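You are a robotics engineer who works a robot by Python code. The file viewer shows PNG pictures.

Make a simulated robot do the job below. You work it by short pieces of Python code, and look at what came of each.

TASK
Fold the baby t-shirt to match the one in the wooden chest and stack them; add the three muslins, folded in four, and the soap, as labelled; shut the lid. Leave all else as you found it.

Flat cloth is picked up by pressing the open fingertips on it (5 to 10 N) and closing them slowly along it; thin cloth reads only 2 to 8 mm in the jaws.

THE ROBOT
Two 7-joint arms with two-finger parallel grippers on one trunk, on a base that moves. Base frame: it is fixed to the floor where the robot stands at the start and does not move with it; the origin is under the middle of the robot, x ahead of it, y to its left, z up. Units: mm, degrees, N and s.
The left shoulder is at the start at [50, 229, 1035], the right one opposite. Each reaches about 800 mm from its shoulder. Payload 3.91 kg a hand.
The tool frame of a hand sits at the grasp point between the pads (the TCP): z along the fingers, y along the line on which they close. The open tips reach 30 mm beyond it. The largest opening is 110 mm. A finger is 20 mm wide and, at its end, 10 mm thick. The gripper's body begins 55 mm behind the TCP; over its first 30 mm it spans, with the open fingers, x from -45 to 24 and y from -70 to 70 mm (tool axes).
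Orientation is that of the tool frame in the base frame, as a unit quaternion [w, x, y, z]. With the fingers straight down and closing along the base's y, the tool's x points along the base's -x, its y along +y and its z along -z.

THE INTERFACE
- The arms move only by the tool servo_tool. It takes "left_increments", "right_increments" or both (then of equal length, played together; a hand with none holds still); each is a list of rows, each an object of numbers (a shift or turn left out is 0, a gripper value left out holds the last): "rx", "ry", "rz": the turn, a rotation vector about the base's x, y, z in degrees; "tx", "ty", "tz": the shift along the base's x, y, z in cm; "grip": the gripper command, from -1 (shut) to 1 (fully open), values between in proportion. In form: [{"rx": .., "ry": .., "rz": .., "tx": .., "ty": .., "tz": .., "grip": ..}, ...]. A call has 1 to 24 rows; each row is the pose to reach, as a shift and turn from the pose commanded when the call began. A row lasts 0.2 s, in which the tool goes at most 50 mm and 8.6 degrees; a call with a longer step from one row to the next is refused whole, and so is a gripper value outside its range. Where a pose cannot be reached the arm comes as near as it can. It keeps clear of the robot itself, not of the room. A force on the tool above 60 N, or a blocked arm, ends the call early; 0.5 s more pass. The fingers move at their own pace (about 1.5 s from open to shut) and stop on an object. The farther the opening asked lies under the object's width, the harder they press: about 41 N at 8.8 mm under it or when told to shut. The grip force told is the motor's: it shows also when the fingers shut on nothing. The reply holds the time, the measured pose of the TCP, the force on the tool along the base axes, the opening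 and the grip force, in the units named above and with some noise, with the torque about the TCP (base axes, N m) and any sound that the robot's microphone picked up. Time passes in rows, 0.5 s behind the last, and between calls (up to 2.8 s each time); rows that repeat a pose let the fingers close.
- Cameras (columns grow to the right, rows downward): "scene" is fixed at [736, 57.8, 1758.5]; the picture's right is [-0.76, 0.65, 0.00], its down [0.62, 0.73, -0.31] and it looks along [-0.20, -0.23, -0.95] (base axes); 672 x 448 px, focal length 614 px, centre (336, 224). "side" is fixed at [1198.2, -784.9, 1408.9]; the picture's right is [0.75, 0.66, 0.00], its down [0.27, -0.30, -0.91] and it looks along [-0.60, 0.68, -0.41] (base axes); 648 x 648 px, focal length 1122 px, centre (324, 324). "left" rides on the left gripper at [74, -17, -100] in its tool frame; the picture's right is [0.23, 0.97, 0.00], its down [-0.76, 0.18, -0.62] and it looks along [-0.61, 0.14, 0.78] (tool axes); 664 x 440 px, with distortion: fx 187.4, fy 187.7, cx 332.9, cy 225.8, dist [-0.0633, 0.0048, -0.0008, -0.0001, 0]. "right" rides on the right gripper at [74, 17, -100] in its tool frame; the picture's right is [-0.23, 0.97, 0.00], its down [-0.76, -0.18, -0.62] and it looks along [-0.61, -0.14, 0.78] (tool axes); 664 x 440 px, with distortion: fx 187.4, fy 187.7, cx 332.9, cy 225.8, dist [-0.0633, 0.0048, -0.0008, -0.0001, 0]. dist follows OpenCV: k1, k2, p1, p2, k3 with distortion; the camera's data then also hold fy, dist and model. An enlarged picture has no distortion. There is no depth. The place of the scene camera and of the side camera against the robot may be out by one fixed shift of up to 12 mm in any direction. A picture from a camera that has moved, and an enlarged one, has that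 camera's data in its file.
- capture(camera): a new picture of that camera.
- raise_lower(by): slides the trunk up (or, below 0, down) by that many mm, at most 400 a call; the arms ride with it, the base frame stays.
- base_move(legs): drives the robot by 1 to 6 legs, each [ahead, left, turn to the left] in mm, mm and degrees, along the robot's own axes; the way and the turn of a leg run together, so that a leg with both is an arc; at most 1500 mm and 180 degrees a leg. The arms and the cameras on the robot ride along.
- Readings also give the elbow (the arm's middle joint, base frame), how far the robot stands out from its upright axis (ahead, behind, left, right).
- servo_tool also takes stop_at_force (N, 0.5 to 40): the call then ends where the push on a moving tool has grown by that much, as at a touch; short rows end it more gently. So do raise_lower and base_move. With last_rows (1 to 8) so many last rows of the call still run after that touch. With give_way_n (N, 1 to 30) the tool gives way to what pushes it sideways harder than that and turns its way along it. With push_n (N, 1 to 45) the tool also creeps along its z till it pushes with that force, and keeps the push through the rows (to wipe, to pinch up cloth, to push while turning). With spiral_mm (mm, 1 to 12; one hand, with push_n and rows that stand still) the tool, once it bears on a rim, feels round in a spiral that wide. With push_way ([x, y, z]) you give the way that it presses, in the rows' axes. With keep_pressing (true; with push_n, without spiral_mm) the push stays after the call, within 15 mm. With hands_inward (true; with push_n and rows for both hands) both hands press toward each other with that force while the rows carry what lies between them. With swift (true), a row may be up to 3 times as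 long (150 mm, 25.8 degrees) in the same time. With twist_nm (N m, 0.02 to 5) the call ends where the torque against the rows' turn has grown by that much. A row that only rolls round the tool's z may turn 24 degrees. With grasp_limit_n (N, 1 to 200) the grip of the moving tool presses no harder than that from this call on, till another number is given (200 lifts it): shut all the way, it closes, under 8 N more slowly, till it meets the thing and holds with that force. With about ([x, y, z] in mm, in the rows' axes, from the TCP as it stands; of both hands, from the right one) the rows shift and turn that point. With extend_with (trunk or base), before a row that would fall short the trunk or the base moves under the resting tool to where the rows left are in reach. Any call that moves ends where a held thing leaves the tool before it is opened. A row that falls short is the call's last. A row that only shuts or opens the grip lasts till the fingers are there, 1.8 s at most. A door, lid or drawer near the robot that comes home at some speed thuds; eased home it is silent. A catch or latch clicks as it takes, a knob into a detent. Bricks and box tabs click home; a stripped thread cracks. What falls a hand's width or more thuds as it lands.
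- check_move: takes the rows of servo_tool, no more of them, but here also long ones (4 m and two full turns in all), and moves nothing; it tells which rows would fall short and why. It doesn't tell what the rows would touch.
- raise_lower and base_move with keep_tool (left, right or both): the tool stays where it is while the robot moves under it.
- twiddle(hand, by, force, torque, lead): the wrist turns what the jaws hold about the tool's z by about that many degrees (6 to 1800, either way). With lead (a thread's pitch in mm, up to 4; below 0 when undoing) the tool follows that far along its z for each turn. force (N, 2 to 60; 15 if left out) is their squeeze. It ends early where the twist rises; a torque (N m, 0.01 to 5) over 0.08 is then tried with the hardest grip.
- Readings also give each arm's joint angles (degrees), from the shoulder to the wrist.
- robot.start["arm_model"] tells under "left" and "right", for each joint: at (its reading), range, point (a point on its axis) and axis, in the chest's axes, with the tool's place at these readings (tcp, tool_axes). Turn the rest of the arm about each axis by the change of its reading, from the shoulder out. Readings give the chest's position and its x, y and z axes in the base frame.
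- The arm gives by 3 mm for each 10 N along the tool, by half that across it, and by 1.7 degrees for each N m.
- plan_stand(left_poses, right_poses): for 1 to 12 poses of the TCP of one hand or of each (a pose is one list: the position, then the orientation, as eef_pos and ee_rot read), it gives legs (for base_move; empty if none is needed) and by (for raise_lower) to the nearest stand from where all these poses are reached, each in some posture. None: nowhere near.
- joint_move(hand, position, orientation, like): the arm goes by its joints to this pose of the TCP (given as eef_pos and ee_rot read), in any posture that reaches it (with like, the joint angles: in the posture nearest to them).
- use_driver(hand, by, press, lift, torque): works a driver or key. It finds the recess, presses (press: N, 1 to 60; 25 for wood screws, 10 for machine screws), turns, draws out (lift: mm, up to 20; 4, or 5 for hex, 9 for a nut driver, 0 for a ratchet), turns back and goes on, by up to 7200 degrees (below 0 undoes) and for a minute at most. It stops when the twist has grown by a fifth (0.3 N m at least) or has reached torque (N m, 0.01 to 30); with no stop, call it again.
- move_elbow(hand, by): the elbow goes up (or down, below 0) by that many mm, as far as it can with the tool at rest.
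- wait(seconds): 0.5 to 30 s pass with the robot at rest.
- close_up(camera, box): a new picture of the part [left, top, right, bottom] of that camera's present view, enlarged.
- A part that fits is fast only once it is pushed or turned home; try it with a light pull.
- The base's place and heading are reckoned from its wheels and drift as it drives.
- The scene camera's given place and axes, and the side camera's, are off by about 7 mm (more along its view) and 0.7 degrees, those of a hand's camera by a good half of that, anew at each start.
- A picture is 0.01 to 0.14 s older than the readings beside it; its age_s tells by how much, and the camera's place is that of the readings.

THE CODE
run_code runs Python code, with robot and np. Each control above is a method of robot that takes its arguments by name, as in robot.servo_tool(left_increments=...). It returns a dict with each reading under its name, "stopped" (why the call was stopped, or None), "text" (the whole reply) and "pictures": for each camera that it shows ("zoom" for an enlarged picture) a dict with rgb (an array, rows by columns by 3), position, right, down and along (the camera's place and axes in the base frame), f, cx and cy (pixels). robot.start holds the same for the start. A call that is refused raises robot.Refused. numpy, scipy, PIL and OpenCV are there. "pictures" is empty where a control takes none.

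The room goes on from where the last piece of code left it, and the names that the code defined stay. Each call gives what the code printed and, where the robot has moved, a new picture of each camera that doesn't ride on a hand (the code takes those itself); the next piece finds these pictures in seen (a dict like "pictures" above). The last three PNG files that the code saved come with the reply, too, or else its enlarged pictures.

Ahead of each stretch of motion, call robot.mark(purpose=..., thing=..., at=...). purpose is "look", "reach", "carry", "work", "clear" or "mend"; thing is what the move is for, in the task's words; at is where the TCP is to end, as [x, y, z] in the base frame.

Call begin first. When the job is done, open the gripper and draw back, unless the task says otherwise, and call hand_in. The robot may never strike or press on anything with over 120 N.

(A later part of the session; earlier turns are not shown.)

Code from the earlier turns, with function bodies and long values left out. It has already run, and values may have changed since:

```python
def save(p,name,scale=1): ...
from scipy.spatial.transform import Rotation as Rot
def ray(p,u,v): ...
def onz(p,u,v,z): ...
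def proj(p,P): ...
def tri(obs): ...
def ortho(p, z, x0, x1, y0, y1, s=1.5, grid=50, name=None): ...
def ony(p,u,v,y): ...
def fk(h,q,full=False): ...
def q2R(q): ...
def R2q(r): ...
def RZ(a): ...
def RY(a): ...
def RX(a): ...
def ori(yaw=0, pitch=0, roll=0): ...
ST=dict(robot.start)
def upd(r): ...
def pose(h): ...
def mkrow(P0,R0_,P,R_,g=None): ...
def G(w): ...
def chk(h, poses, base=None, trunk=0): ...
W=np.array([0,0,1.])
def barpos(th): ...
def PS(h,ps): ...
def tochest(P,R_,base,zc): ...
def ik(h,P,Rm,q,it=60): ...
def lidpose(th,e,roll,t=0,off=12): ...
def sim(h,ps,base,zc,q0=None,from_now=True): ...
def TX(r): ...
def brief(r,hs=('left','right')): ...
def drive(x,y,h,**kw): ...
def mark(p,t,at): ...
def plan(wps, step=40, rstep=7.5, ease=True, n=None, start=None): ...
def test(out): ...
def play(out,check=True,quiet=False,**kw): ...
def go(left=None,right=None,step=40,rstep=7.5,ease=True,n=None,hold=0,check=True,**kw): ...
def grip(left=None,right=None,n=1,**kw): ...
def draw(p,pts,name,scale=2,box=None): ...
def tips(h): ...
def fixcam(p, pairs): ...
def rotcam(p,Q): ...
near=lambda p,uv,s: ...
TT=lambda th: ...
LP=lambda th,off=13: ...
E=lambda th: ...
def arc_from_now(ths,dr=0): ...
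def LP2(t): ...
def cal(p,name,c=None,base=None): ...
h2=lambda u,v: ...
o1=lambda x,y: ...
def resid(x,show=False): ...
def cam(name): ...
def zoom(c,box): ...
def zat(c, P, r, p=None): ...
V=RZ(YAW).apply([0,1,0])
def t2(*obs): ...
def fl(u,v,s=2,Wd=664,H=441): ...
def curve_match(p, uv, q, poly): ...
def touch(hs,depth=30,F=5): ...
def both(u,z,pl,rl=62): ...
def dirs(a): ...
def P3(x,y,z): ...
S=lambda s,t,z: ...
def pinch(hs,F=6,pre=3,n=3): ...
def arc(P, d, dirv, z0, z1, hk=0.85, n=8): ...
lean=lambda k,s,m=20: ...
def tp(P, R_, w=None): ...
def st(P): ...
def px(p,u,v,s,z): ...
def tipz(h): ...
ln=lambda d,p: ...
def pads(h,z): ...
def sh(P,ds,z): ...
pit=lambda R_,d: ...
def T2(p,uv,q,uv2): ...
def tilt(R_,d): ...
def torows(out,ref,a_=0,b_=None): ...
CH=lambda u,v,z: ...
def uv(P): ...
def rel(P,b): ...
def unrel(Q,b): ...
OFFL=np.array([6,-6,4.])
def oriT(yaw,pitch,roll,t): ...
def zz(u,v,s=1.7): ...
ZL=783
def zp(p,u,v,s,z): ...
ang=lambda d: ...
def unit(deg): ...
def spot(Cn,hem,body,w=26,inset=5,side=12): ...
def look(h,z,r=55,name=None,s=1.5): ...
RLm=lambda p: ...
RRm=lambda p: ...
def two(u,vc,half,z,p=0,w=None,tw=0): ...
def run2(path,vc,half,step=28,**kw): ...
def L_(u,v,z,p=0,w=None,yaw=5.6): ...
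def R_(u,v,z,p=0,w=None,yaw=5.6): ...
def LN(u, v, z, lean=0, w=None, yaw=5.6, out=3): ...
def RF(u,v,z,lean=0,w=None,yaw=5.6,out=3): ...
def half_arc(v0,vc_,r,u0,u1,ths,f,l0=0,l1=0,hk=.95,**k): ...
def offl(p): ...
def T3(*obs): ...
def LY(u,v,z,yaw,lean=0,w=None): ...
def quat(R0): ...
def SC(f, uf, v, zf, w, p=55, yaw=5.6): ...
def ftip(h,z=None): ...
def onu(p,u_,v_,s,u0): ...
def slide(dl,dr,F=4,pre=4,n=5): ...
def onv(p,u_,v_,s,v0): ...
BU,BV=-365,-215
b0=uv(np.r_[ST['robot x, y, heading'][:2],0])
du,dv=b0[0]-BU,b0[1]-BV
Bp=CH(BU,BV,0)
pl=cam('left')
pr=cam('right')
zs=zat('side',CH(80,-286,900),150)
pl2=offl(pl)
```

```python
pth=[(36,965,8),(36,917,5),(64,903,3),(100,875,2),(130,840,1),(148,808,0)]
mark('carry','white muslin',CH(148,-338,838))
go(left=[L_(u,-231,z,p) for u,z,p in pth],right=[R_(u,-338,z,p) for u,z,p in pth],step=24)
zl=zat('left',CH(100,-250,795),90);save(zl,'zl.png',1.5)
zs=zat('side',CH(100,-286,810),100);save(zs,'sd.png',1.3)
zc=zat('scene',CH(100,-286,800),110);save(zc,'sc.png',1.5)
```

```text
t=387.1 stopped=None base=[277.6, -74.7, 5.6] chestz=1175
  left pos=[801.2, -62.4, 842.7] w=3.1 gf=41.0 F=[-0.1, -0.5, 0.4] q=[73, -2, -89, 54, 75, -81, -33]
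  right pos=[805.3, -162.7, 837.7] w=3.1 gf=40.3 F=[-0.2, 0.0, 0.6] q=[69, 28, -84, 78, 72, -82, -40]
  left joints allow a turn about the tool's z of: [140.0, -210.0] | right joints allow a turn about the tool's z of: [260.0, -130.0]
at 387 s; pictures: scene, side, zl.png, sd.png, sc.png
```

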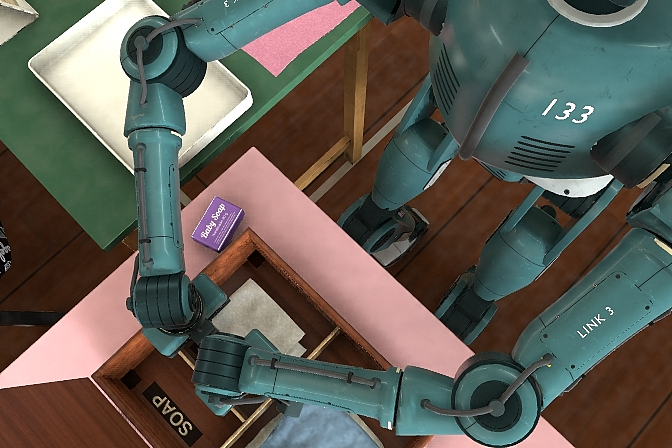

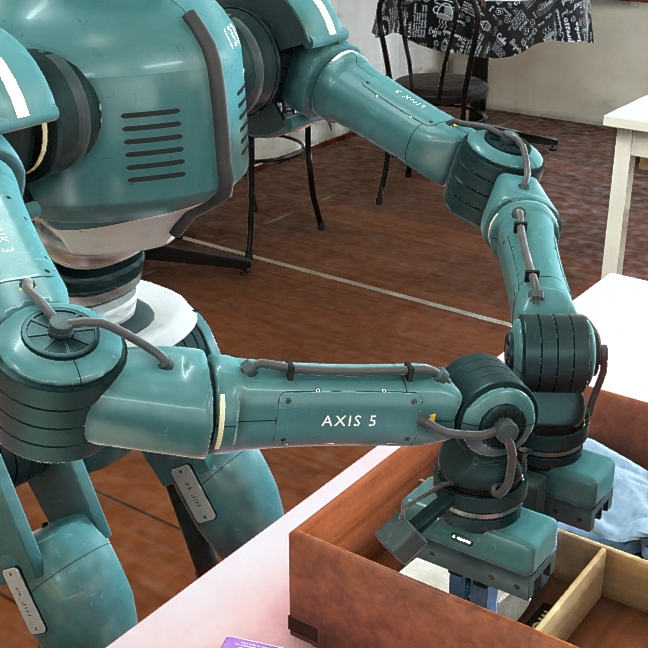

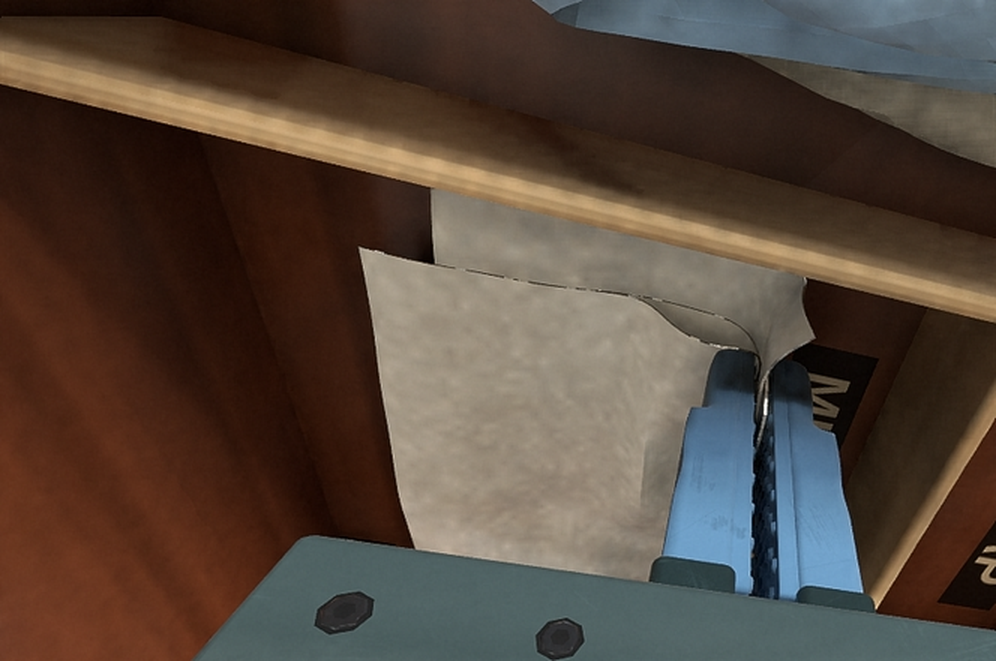

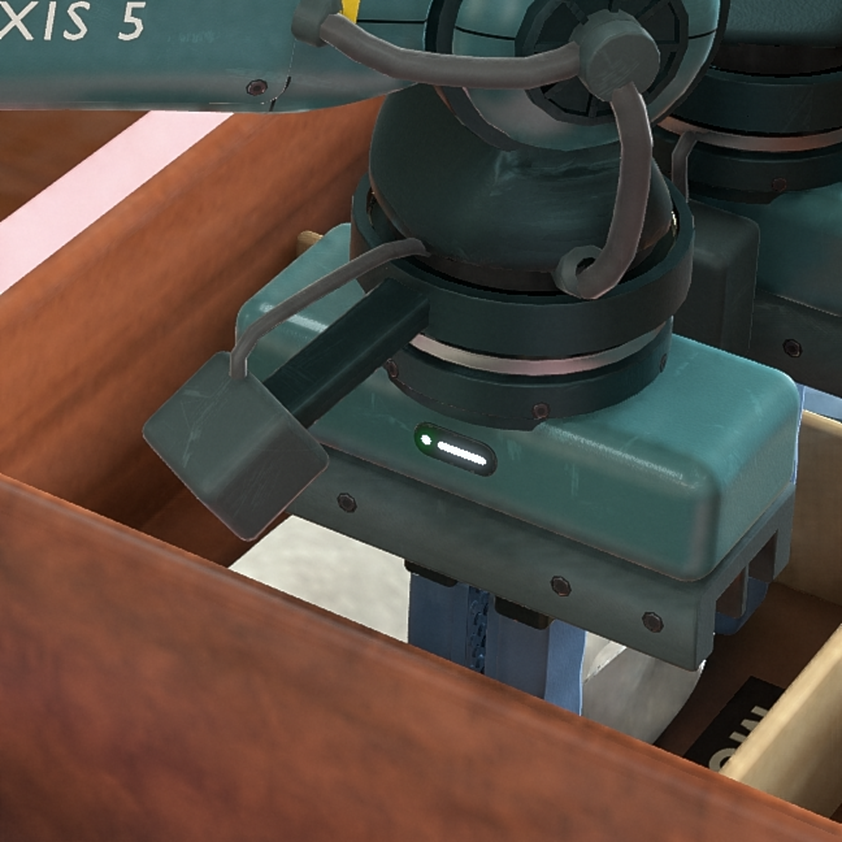

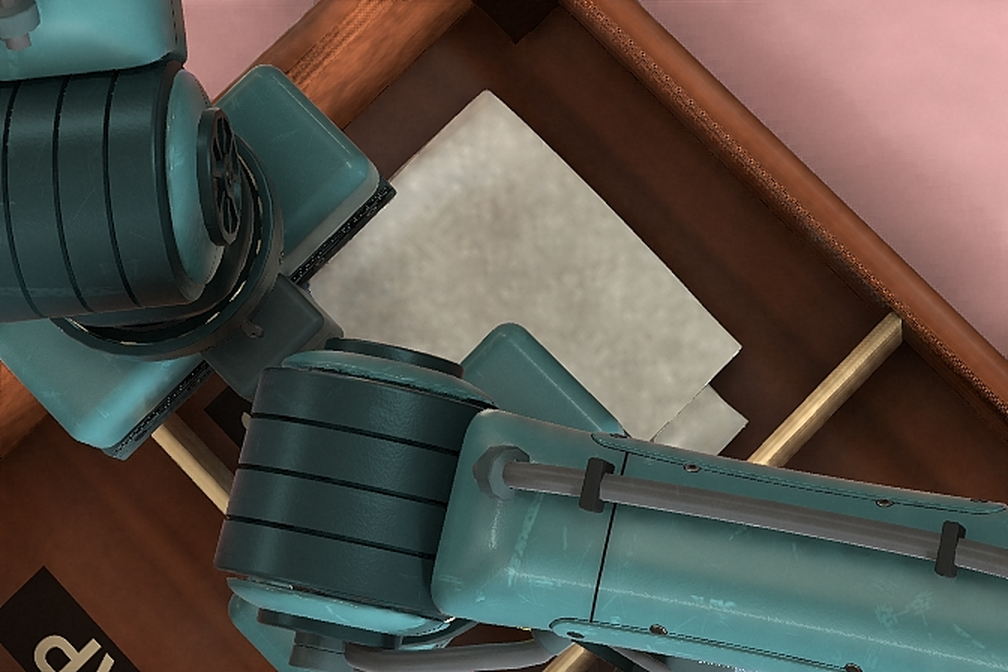

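```python
mark('clear','white muslin',CH(120,-338,1000))
pth=[(153,807,0,14),(160,809,0,30),(165,816,0,44),(160,880,3,44),(110,985,10,44)]
go(left=[L_(u,-231,z,p,w) for u,z,p,w in pth[:3]],right=[R_(u,-338,z,p,w) for u,z,p,w in pth[:3]],step=6,hold=1)
go(left=[L_(160,-228,880,3,44),L_(95,-150,985,10,44)],right=[R_(160,-338,880,3,44),R_(95,-330,985,10,44)],step=35)
zl=zat('left',CH(100,-270,795),100);save(zl,'zl.png',1.7)
zr=zat('right',CH(100,-270,795),100);save(zr,'zr.png',1.7)
zs=zat('side',CH(100,-286,810),100);save(zs,'sd.png',1.3)
```

```text
t=388.6 stopped=None base=[277.7, -74.6, 5.6] chestz=1175
  left pos=[818.5, -60.2, 849.2] w=43.9 gf=0.1 F=[-2.1, 0.6, -2.0] q=[74, -5, -88, 46, 76, -82, -38]
  right pos=[823.4, -161.6, 846.7] w=44.1 gf=0.0 F=[-0.4, -0.5, -0.5] q=[70, 26, -83, 73, 74, -83, -43]
  left joints allow a turn about the tool's z of: [130.0, -210.0] | right joints allow a turn about the tool's z of: [220.0, -130.0]
t=390.8 stopped=None base=[277.6, -74.7, 5.6] chestz=1174
  left pos=[736.0, 12.2, 1019.3] w=44.1 gf=0.0 F=[-0.3, 0.4, -0.5] q=[89, 22, -83, 99, 80, -94, -14]
  right pos=[747.6, -160.9, 1014.3] w=44.1 gf=0.1 F=[-0.1, -0.7, -0.2] q=[83, 37, -76, 108, 78, -97, -22]
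  left joints allow a turn about the tool's z of: [150.0, -190.0] | right joints allow a turn about the tool's z of: [200.0, -150.0]
at 391 s; pictures: scene, side, zl.png, zr.png, sd.png
```

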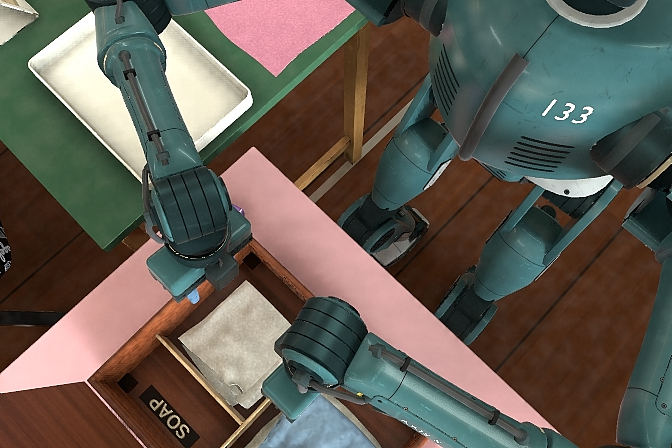

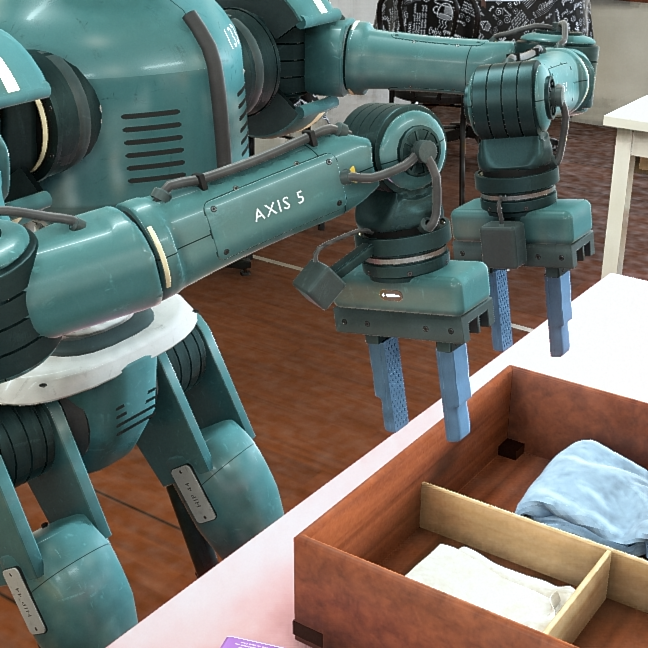

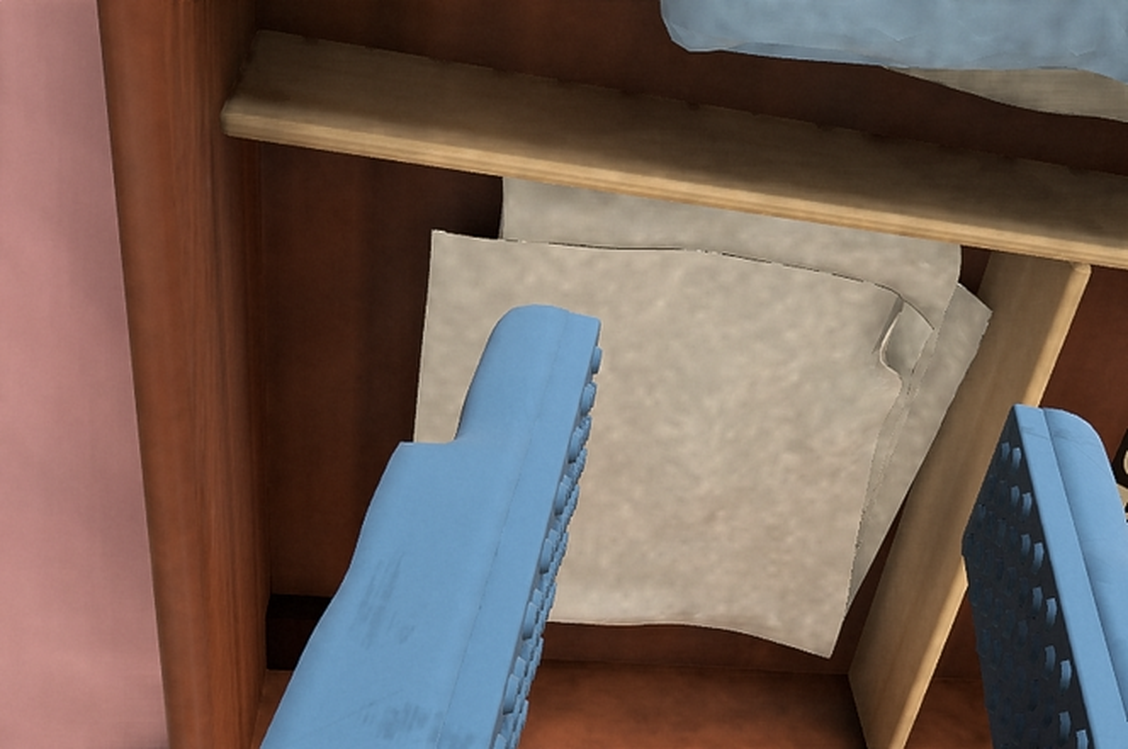

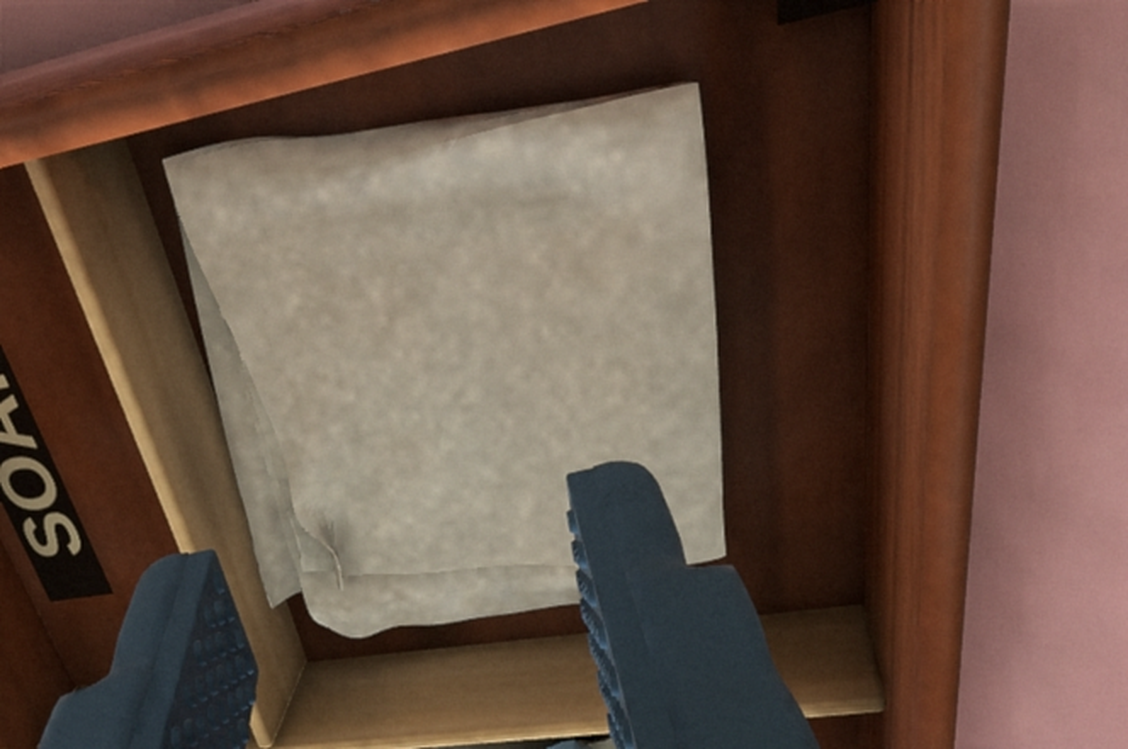

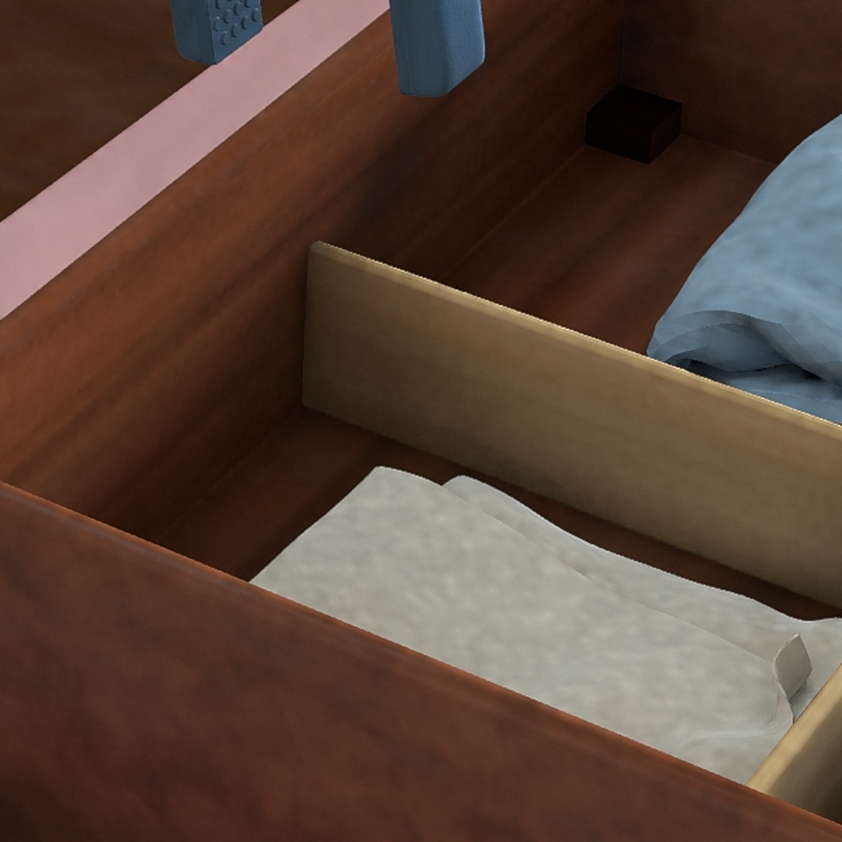

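```python
mark('reach','yellow muslin',CH(115,330,1015))
Bp=CH(-352,470,0);drive(Bp[0],Bp[1],5.6)
print(uv(tipz('left')-OFFL),uv(tipz('right')))
pl=cam('left');pr=cam('right')
zl=zat('left',CH(260,430,795),130);save(zl,'zl.png',2)
zr=zat('right',CH(260,430,795),130);save(zr,'zr.png',2)
save(pr,'r.png',2)
```

```text
t=400.6 stopped=stopped in leg 1: the robot was blocked (the scanner: something stands in the base's way); the commanded pose is now the measured one base=[243.9, 504.3, 4.8] chestz=1174
  left pos=[702.1, 585.3, 1018.7] w=44.1 gf=0.1 F=[-0.5, 0.3, -0.3] q=[89, 22, -83, 99, 80, -94, -14]
  right pos=[711.4, 412.2, 1014.2] w=44.1 gf=0.1 F=[-0.1, -0.5, 0.0] q=[82, 37, -76, 108, 78, -97, -22]
  stops so far: 1 | stopped in leg 1: the robot was blocked (the scanner: something stands in the base's way); the commanded pose is now the measured one
(117, 423, 1015) (115, 244, 1015)
at 401 s; pictures: scene, side, zl.png, zr.png, r.png
```

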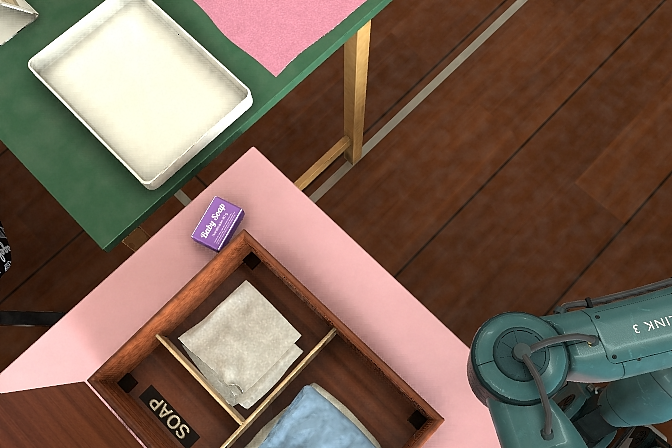

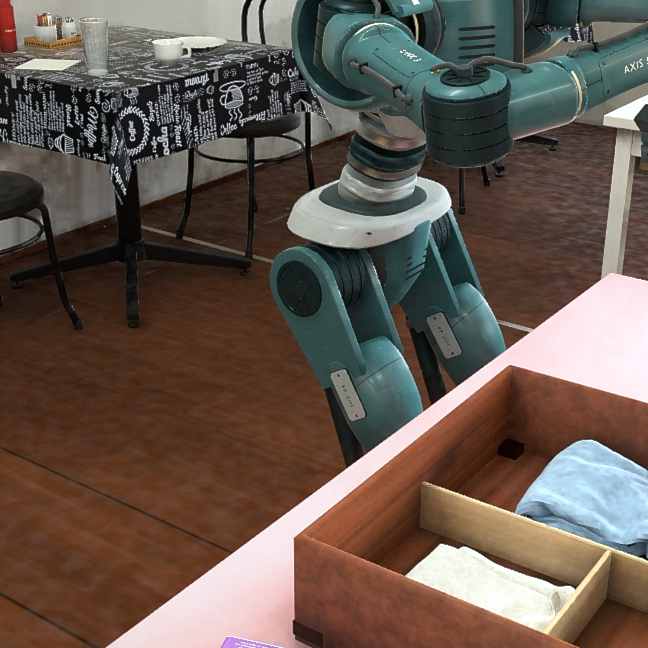

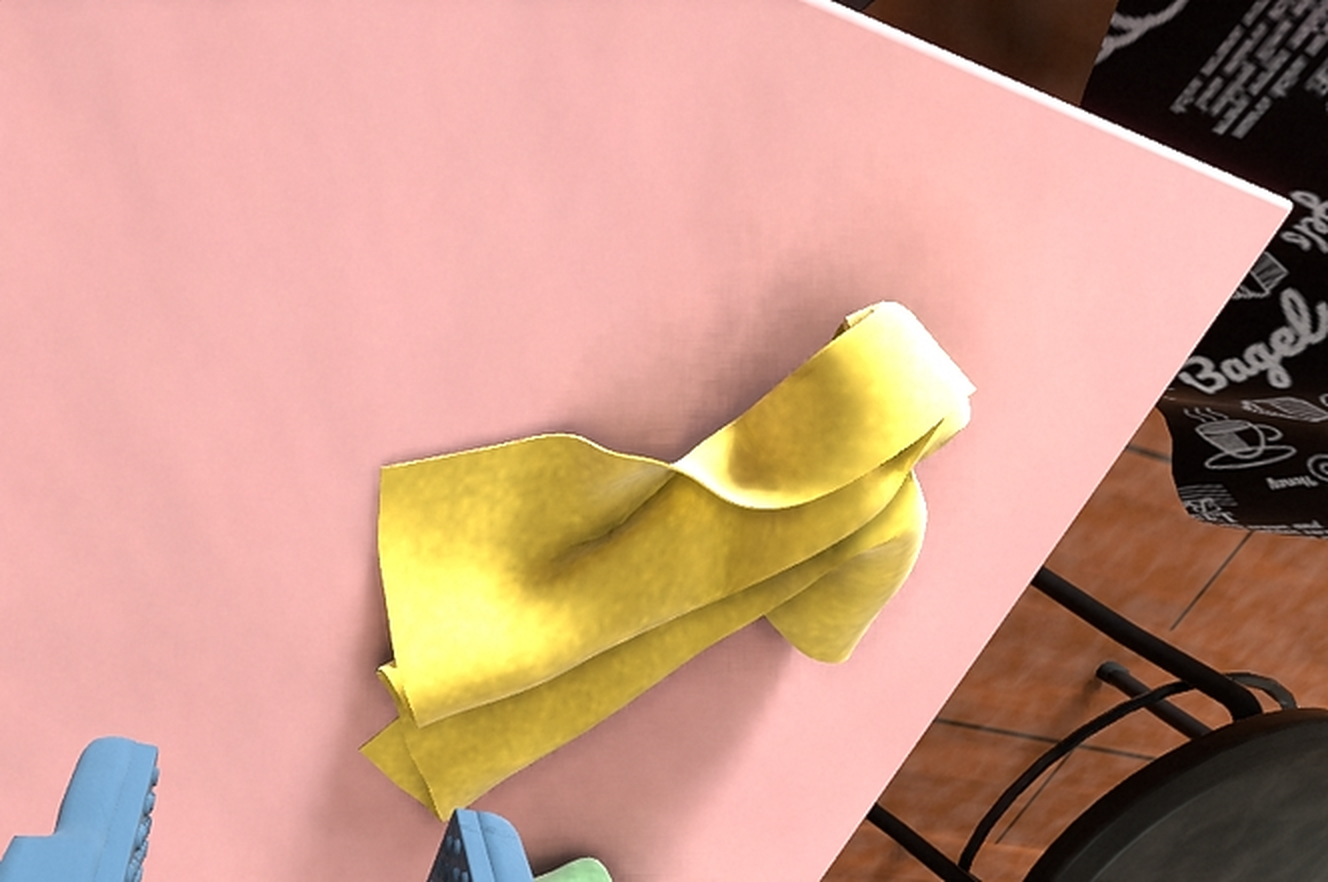

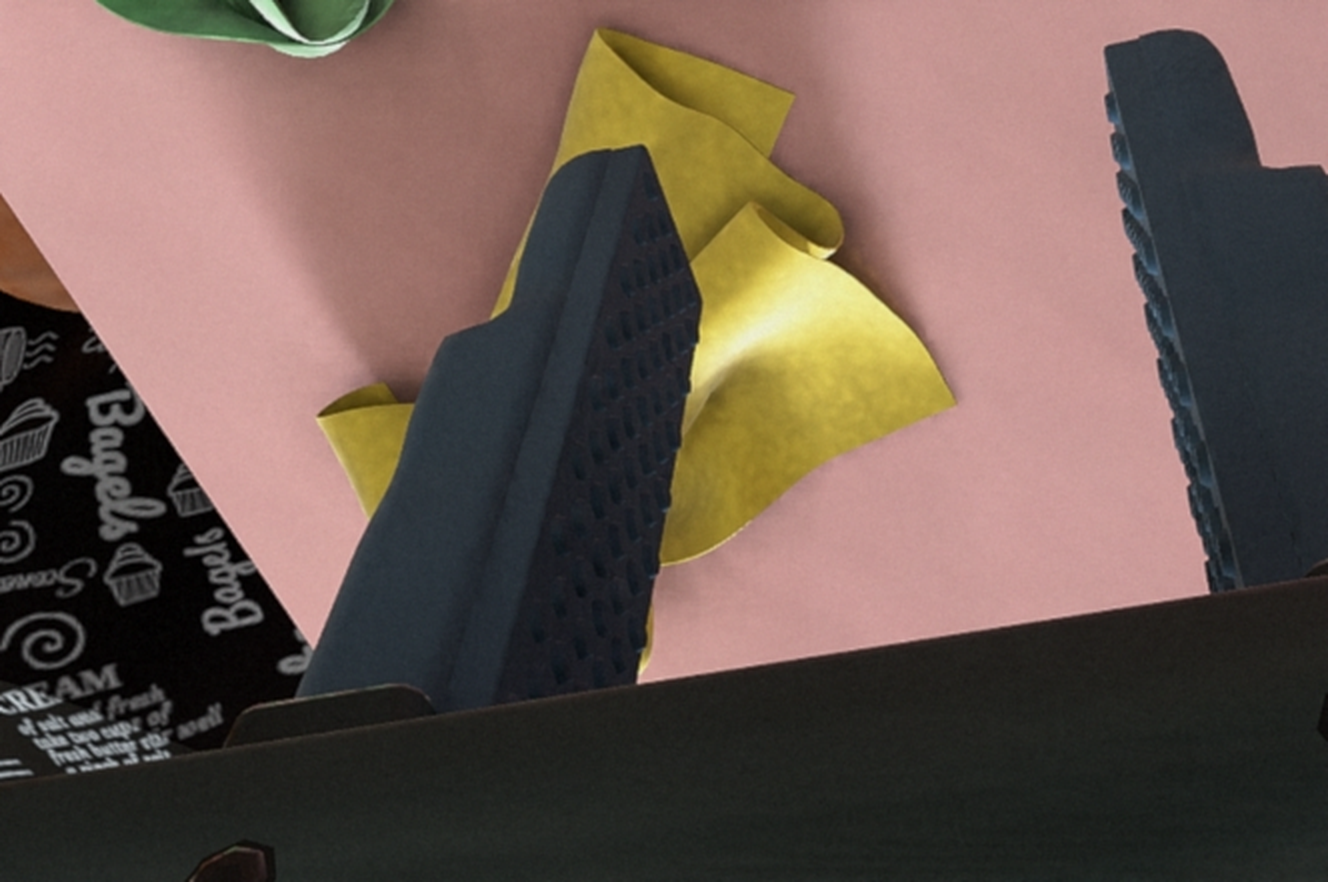

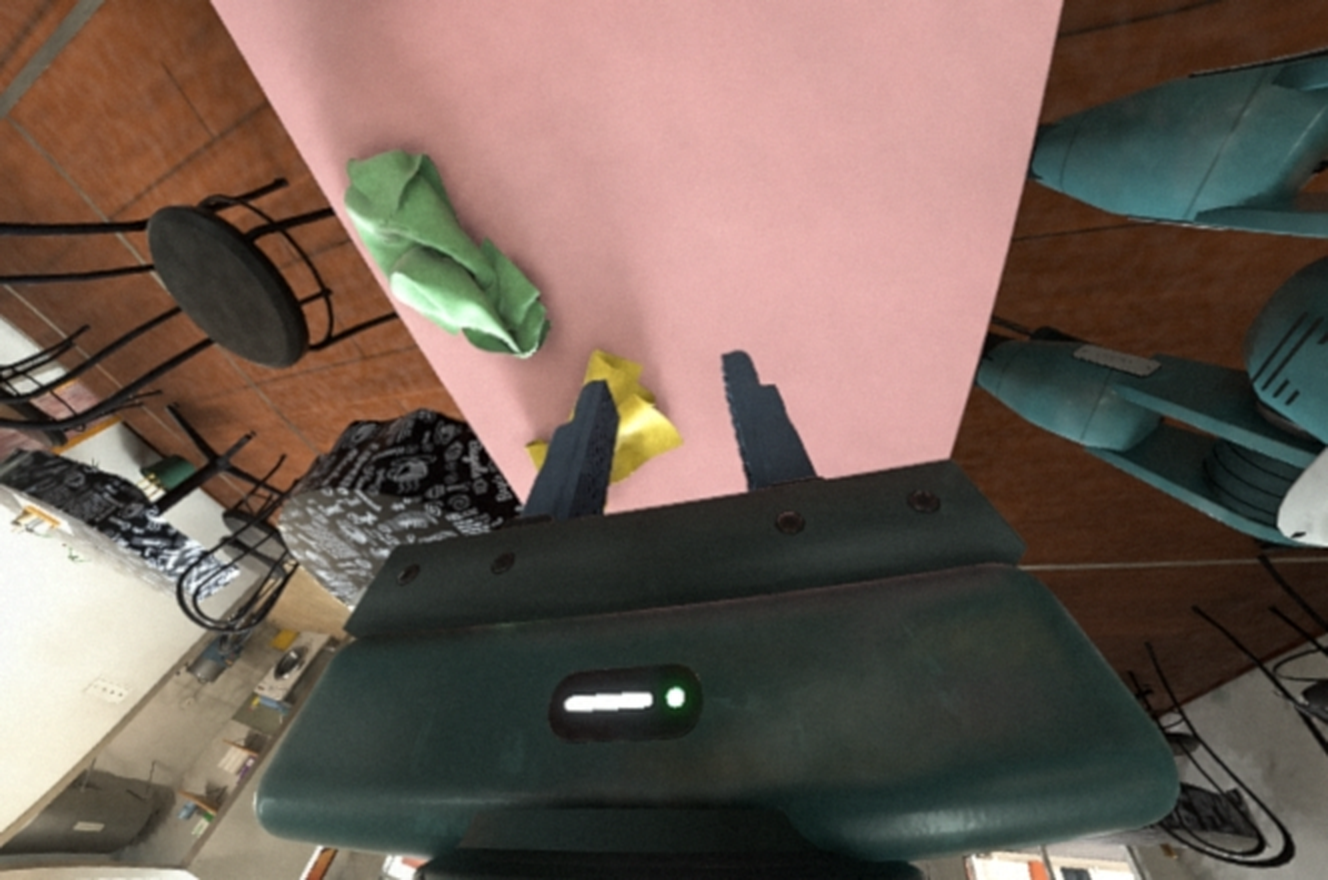

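```python
zl2=offl(zl)
print('A',T3((zl2,381,466,2),(zr,955,403,2)),'B',T3((zl2,360,748,2),(zr,795,95,2)),'fold',T3((zl2,440,820,2),(zr,598,30,2)))
print('L',[uv(px(zl2,u,v,2,780)) for u,v in [(381,466),(380,540),(470,450),(360,748),(400,718),(432,808),(1290,205),(830,3)]])
print('R',[uv(px(zr,u,v,2,780)) for u,v in [(955,403),(920,345),(870,440),(795,95),(770,155),(620,37)]])
print('front edge',uv(px(pr,1050,50,2,779)),uv(px(pr,955,450,2,779)))
def rol(h,u,v,z,az,p=0,pdir=0,w=None):
    # az: where the camera stands (deg, chest frame); p: fingers lean by p toward the direction pdir
    R0=Rot.from_rotvec(unit(5.6+pdir-90)*np.radians(p))*ori(5.6,0,az-180)
    return tp(CH(u,v,z+30)+(OFFL if h=='left' else 0),R0,w)
print(rol('left',0,0,800,90,20,0)[1].apply([0,0,1]))
pth=[(500,1040),(600,1040),(600,972),(500,946),(344,893),(430,888),(480,840),(503,790)]
res=[]
for bh in (0,15,30,45):
  for bu in (-500,-460,-420,-380):
    for bv in (260,320,380,440):
      if bv>370 and bu>-430: continue
      for zc in (1173,1260):
        Bp=CH(bu,bv,0);Bq=(Bp[0],Bp[1],5.6+bh)
        sl=sim('left',[rol('left',-112,v,z,180,10 if z>900 else 0,30)[:2] for v,z in pth],Bq,zc)
        sr=sim('right',[rol('right',134,v,z,0,15 if z>850 else 5,30)[:2] for v,z in pth],Bq,zc)
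        res.append((max(e for e,m,q in sl+sr),min(m for e,m,q in sl),min(m for e,m,q in sr),bh,bu,bv,zc))
res.sort(key=lambda r:(r[0]>1,-min(r[1],r[2])))
for r in res[:12]: print(np.round(r,1))
```

```text
A ((np.float64(179.0), np.float64(436.8), np.float64(778.4)), [1.0, 1.0]) B ((np.float64(199.1), np.float64(334.0), np.float64(776.2)), [0.9, 0.9]) fold ((np.float64(242.2), np.float64(306.5), np.float64(780.2)), [1.7, 1.7])
L [(177, 437, 780), (183, 415, 780), (206, 447, 780), (197, 336, 780), (209, 351, 780), (235, 312, 780), (453, 566, 780), (268, 570, 780)]
R [(179, 436, 780), (185, 414, 780), (209, 447, 780), (199, 332, 780), (210, 348, 780), (239, 310, 780)]
front edge (-104, 164, 779) (-105, 474, 779)
[ 0.34038782  0.03337532 -0.93969262]
[   0.    17.8   17.7   30.  -380.   260.  1260. ]
[   0.    17.8   17.6   30.  -380.   260.  1173. ]
[   0.    13.9   32.2   30.  -380.   320.  1260. ]
[   0.    12.9   26.4   30.  -380.   320.  1173. ]
[   0.    22.    12.6   30.  -420.   260.  1173. ]
[   0.    22.2   11.9   30.  -420.   260.  1260. ]
[   0.    11.8   30.7   30.  -420.   320.  1260. ]
[   0.    11.4   27.    30.  -420.   320.  1173. ]
[   0.    14.5   11.3   15.  -460.   380.  1173. ]
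[   0.    11.1   28.3   45.  -380.   260.  1260. ]
[   0.    10.2   21.9   45.  -380.   260.  1173. ]
[   0.     8.9   27.2   30.  -460.   320.  1173. ]
at 401 s; pictures: none, as the robot has not moved
```

```python
def cs(c,hem,body,w=42,gap=7,side=12):
    return np.array(c,float)+side*np.array([np.cos(np.radians(hem)),np.sin(np.radians(hem))])+(w/2-gap)*np.array([np.cos(np.radians(body)),np.sin(np.radians(body))])
sA=cs((178,437),-75,16);sB=cs((199,333),-30,59);print(sA,sB)
mark('reach','yellow muslin',CH(*sA,815))
go(left=[rol('left',sA[0]-15,sA[1],900,102,5,0,42),rol('left',*sA,815,105,0,0,42)],right=[rol('right',165,250,930,200,5,0,42),rol('right',195,255,875,150,0,0,42)],step=40)
zl=look('left',ZL);zr=zat('right',CH(215,335,785),50);save(zr,'zr.png',1.5)
```

```text
[194.56349228 429.26781307] [216.60283789 339.00034221]
t=404.4 stopped=None base=[243.9, 504.3, 4.7] chestz=1175
  left pos=[784.1, 599.3, 848.2] w=40.9 gf=0.1 F=[-0.5, 0.6, 0.1] q=[74, 10, -88, 60, 76, -81, -24]
  right pos=[795.2, 431.5, 904.5] w=40.9 gf=0.0 F=[-0.3, -0.7, -0.5] q=[70, 22, -71, 73, 68, -95, 76]
  left joints allow a turn about the tool's z of: [150.0, -200.0] | right joints allow a turn about the tool's z of: [100.0, -250.0] | stops so far: 1
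at 404 s; pictures: scene, side, l.png, zr.png
```

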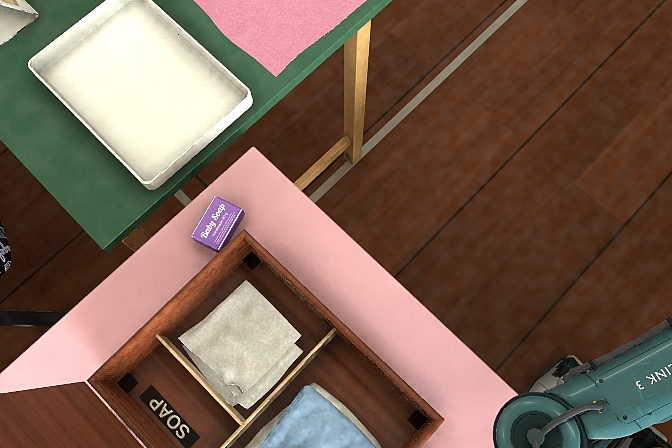

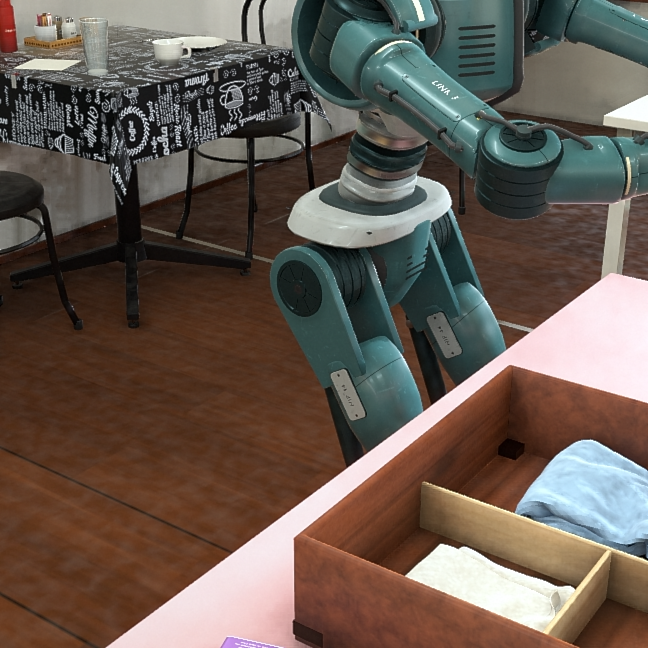

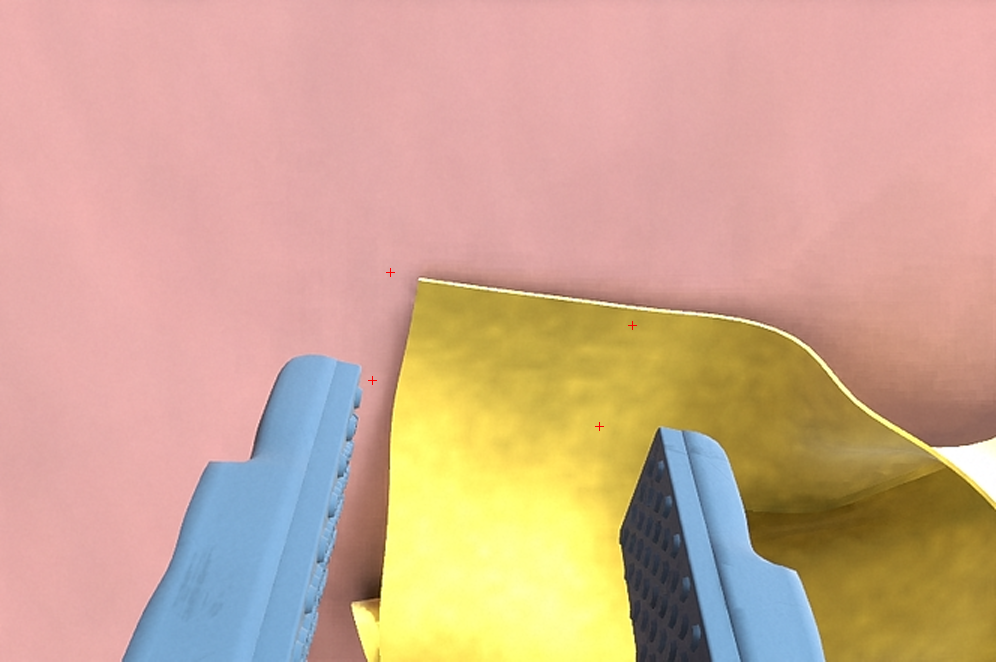

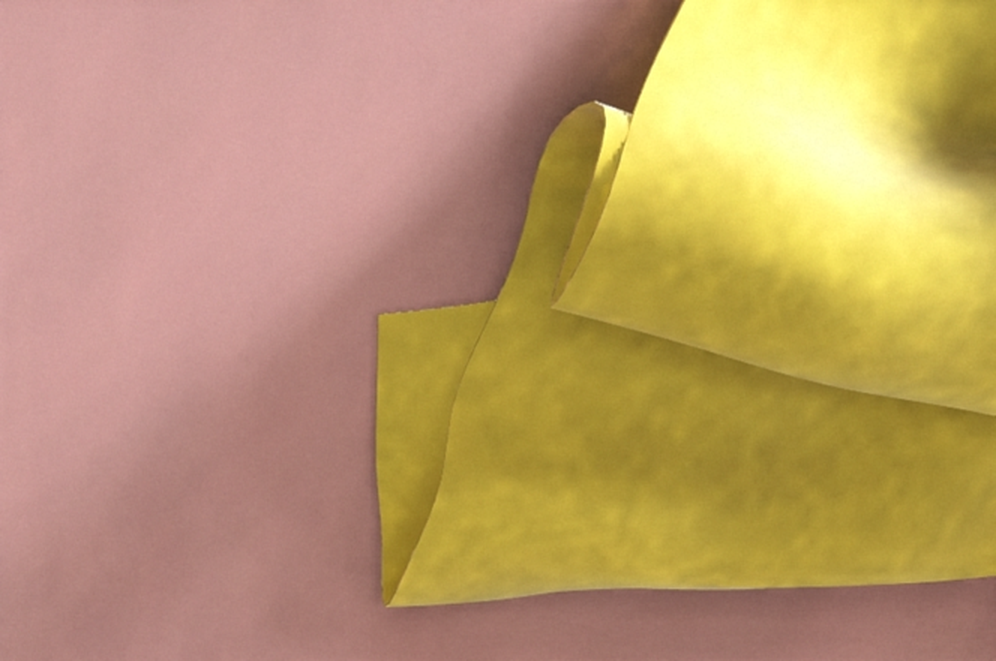

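```python
sA=sA-4*np.array([np.cos(np.radians(16)),np.sin(np.radians(16))])
go(left=[rol('left',*sA,785,105,0,0,38)],step=20)
mark('work','yellow muslin',CH(*sA,812))
pinch(['left'],F=7,pre=3,n=3)
zl=look('left',ZL)
```

```text
t=405.4 stopped=None base=[243.9, 504.3, 4.8] chestz=1175
  left pos=[779.6, 597.2, 819.6] w=38.0 gf=0.1 F=[-0.4, 0.2, 0.3] q=[71, 9, -89, 58, 74, -79, -24]
  left joints allow a turn about the tool's z of: [140.0, -200.0] | stops so far: 1
t=408.2 stopped=None base=[243.9, 504.3, 4.7] chestz=1175
  left pos=[780.1, 597.4, 814.5] w=1.9 gf=40.9 F=[0.7, 0.1, 5.8] q=[70, 9, -89, 58, 74, -78, -24]
  left joints allow a turn about the tool's z of: [140.0, -200.0] | stops so far: 1
at 408 s; pictures: scene, side, l.png
```

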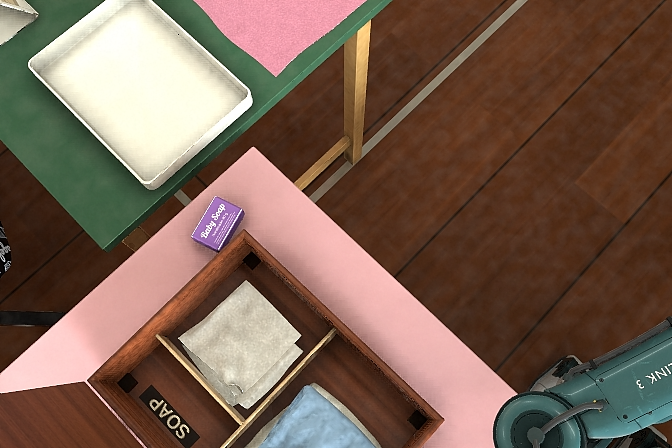

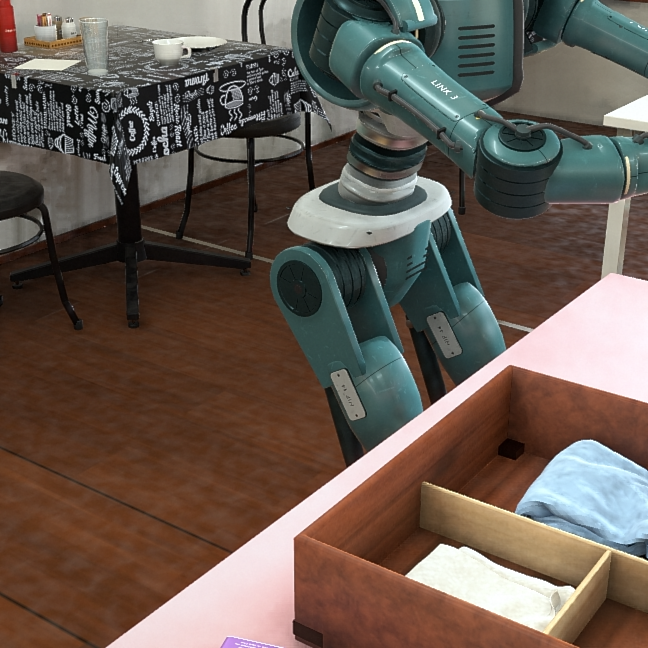

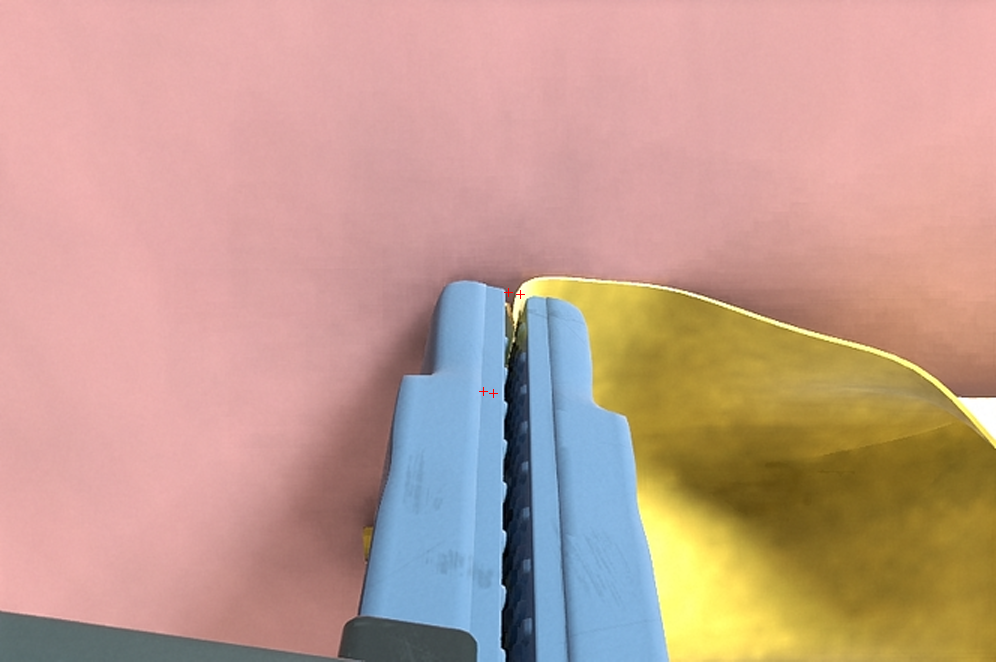

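```python
mark('work','yellow muslin',CH(275,470,930))
go(left=[rol('left',195,445,830,108,4,0),rol('left',235,468,875,130,12,10),rol('left',278,468,900,150,20,15)],step=25)
zr=zat('right',CH(225,345,800),75);save(zr,'zr.png',1.5)
pl=cam('left');save(pl,'l.png',2)
```

```text
t=411.5 stopped=None base=[243.9, 504.3, 4.8] chestz=1174
  left pos=[851.9, 642.5, 928.8] w=1.9 gf=41.2 F=[-0.3, 0.0, 0.1] q=[80, 14, -85, 65, 62, -80, 23]
  left joints allow a turn about the tool's z of: [190.0, -190.0] | stops so far: 1
at 412 s; pictures: scene, side, zr.png, l.png
```

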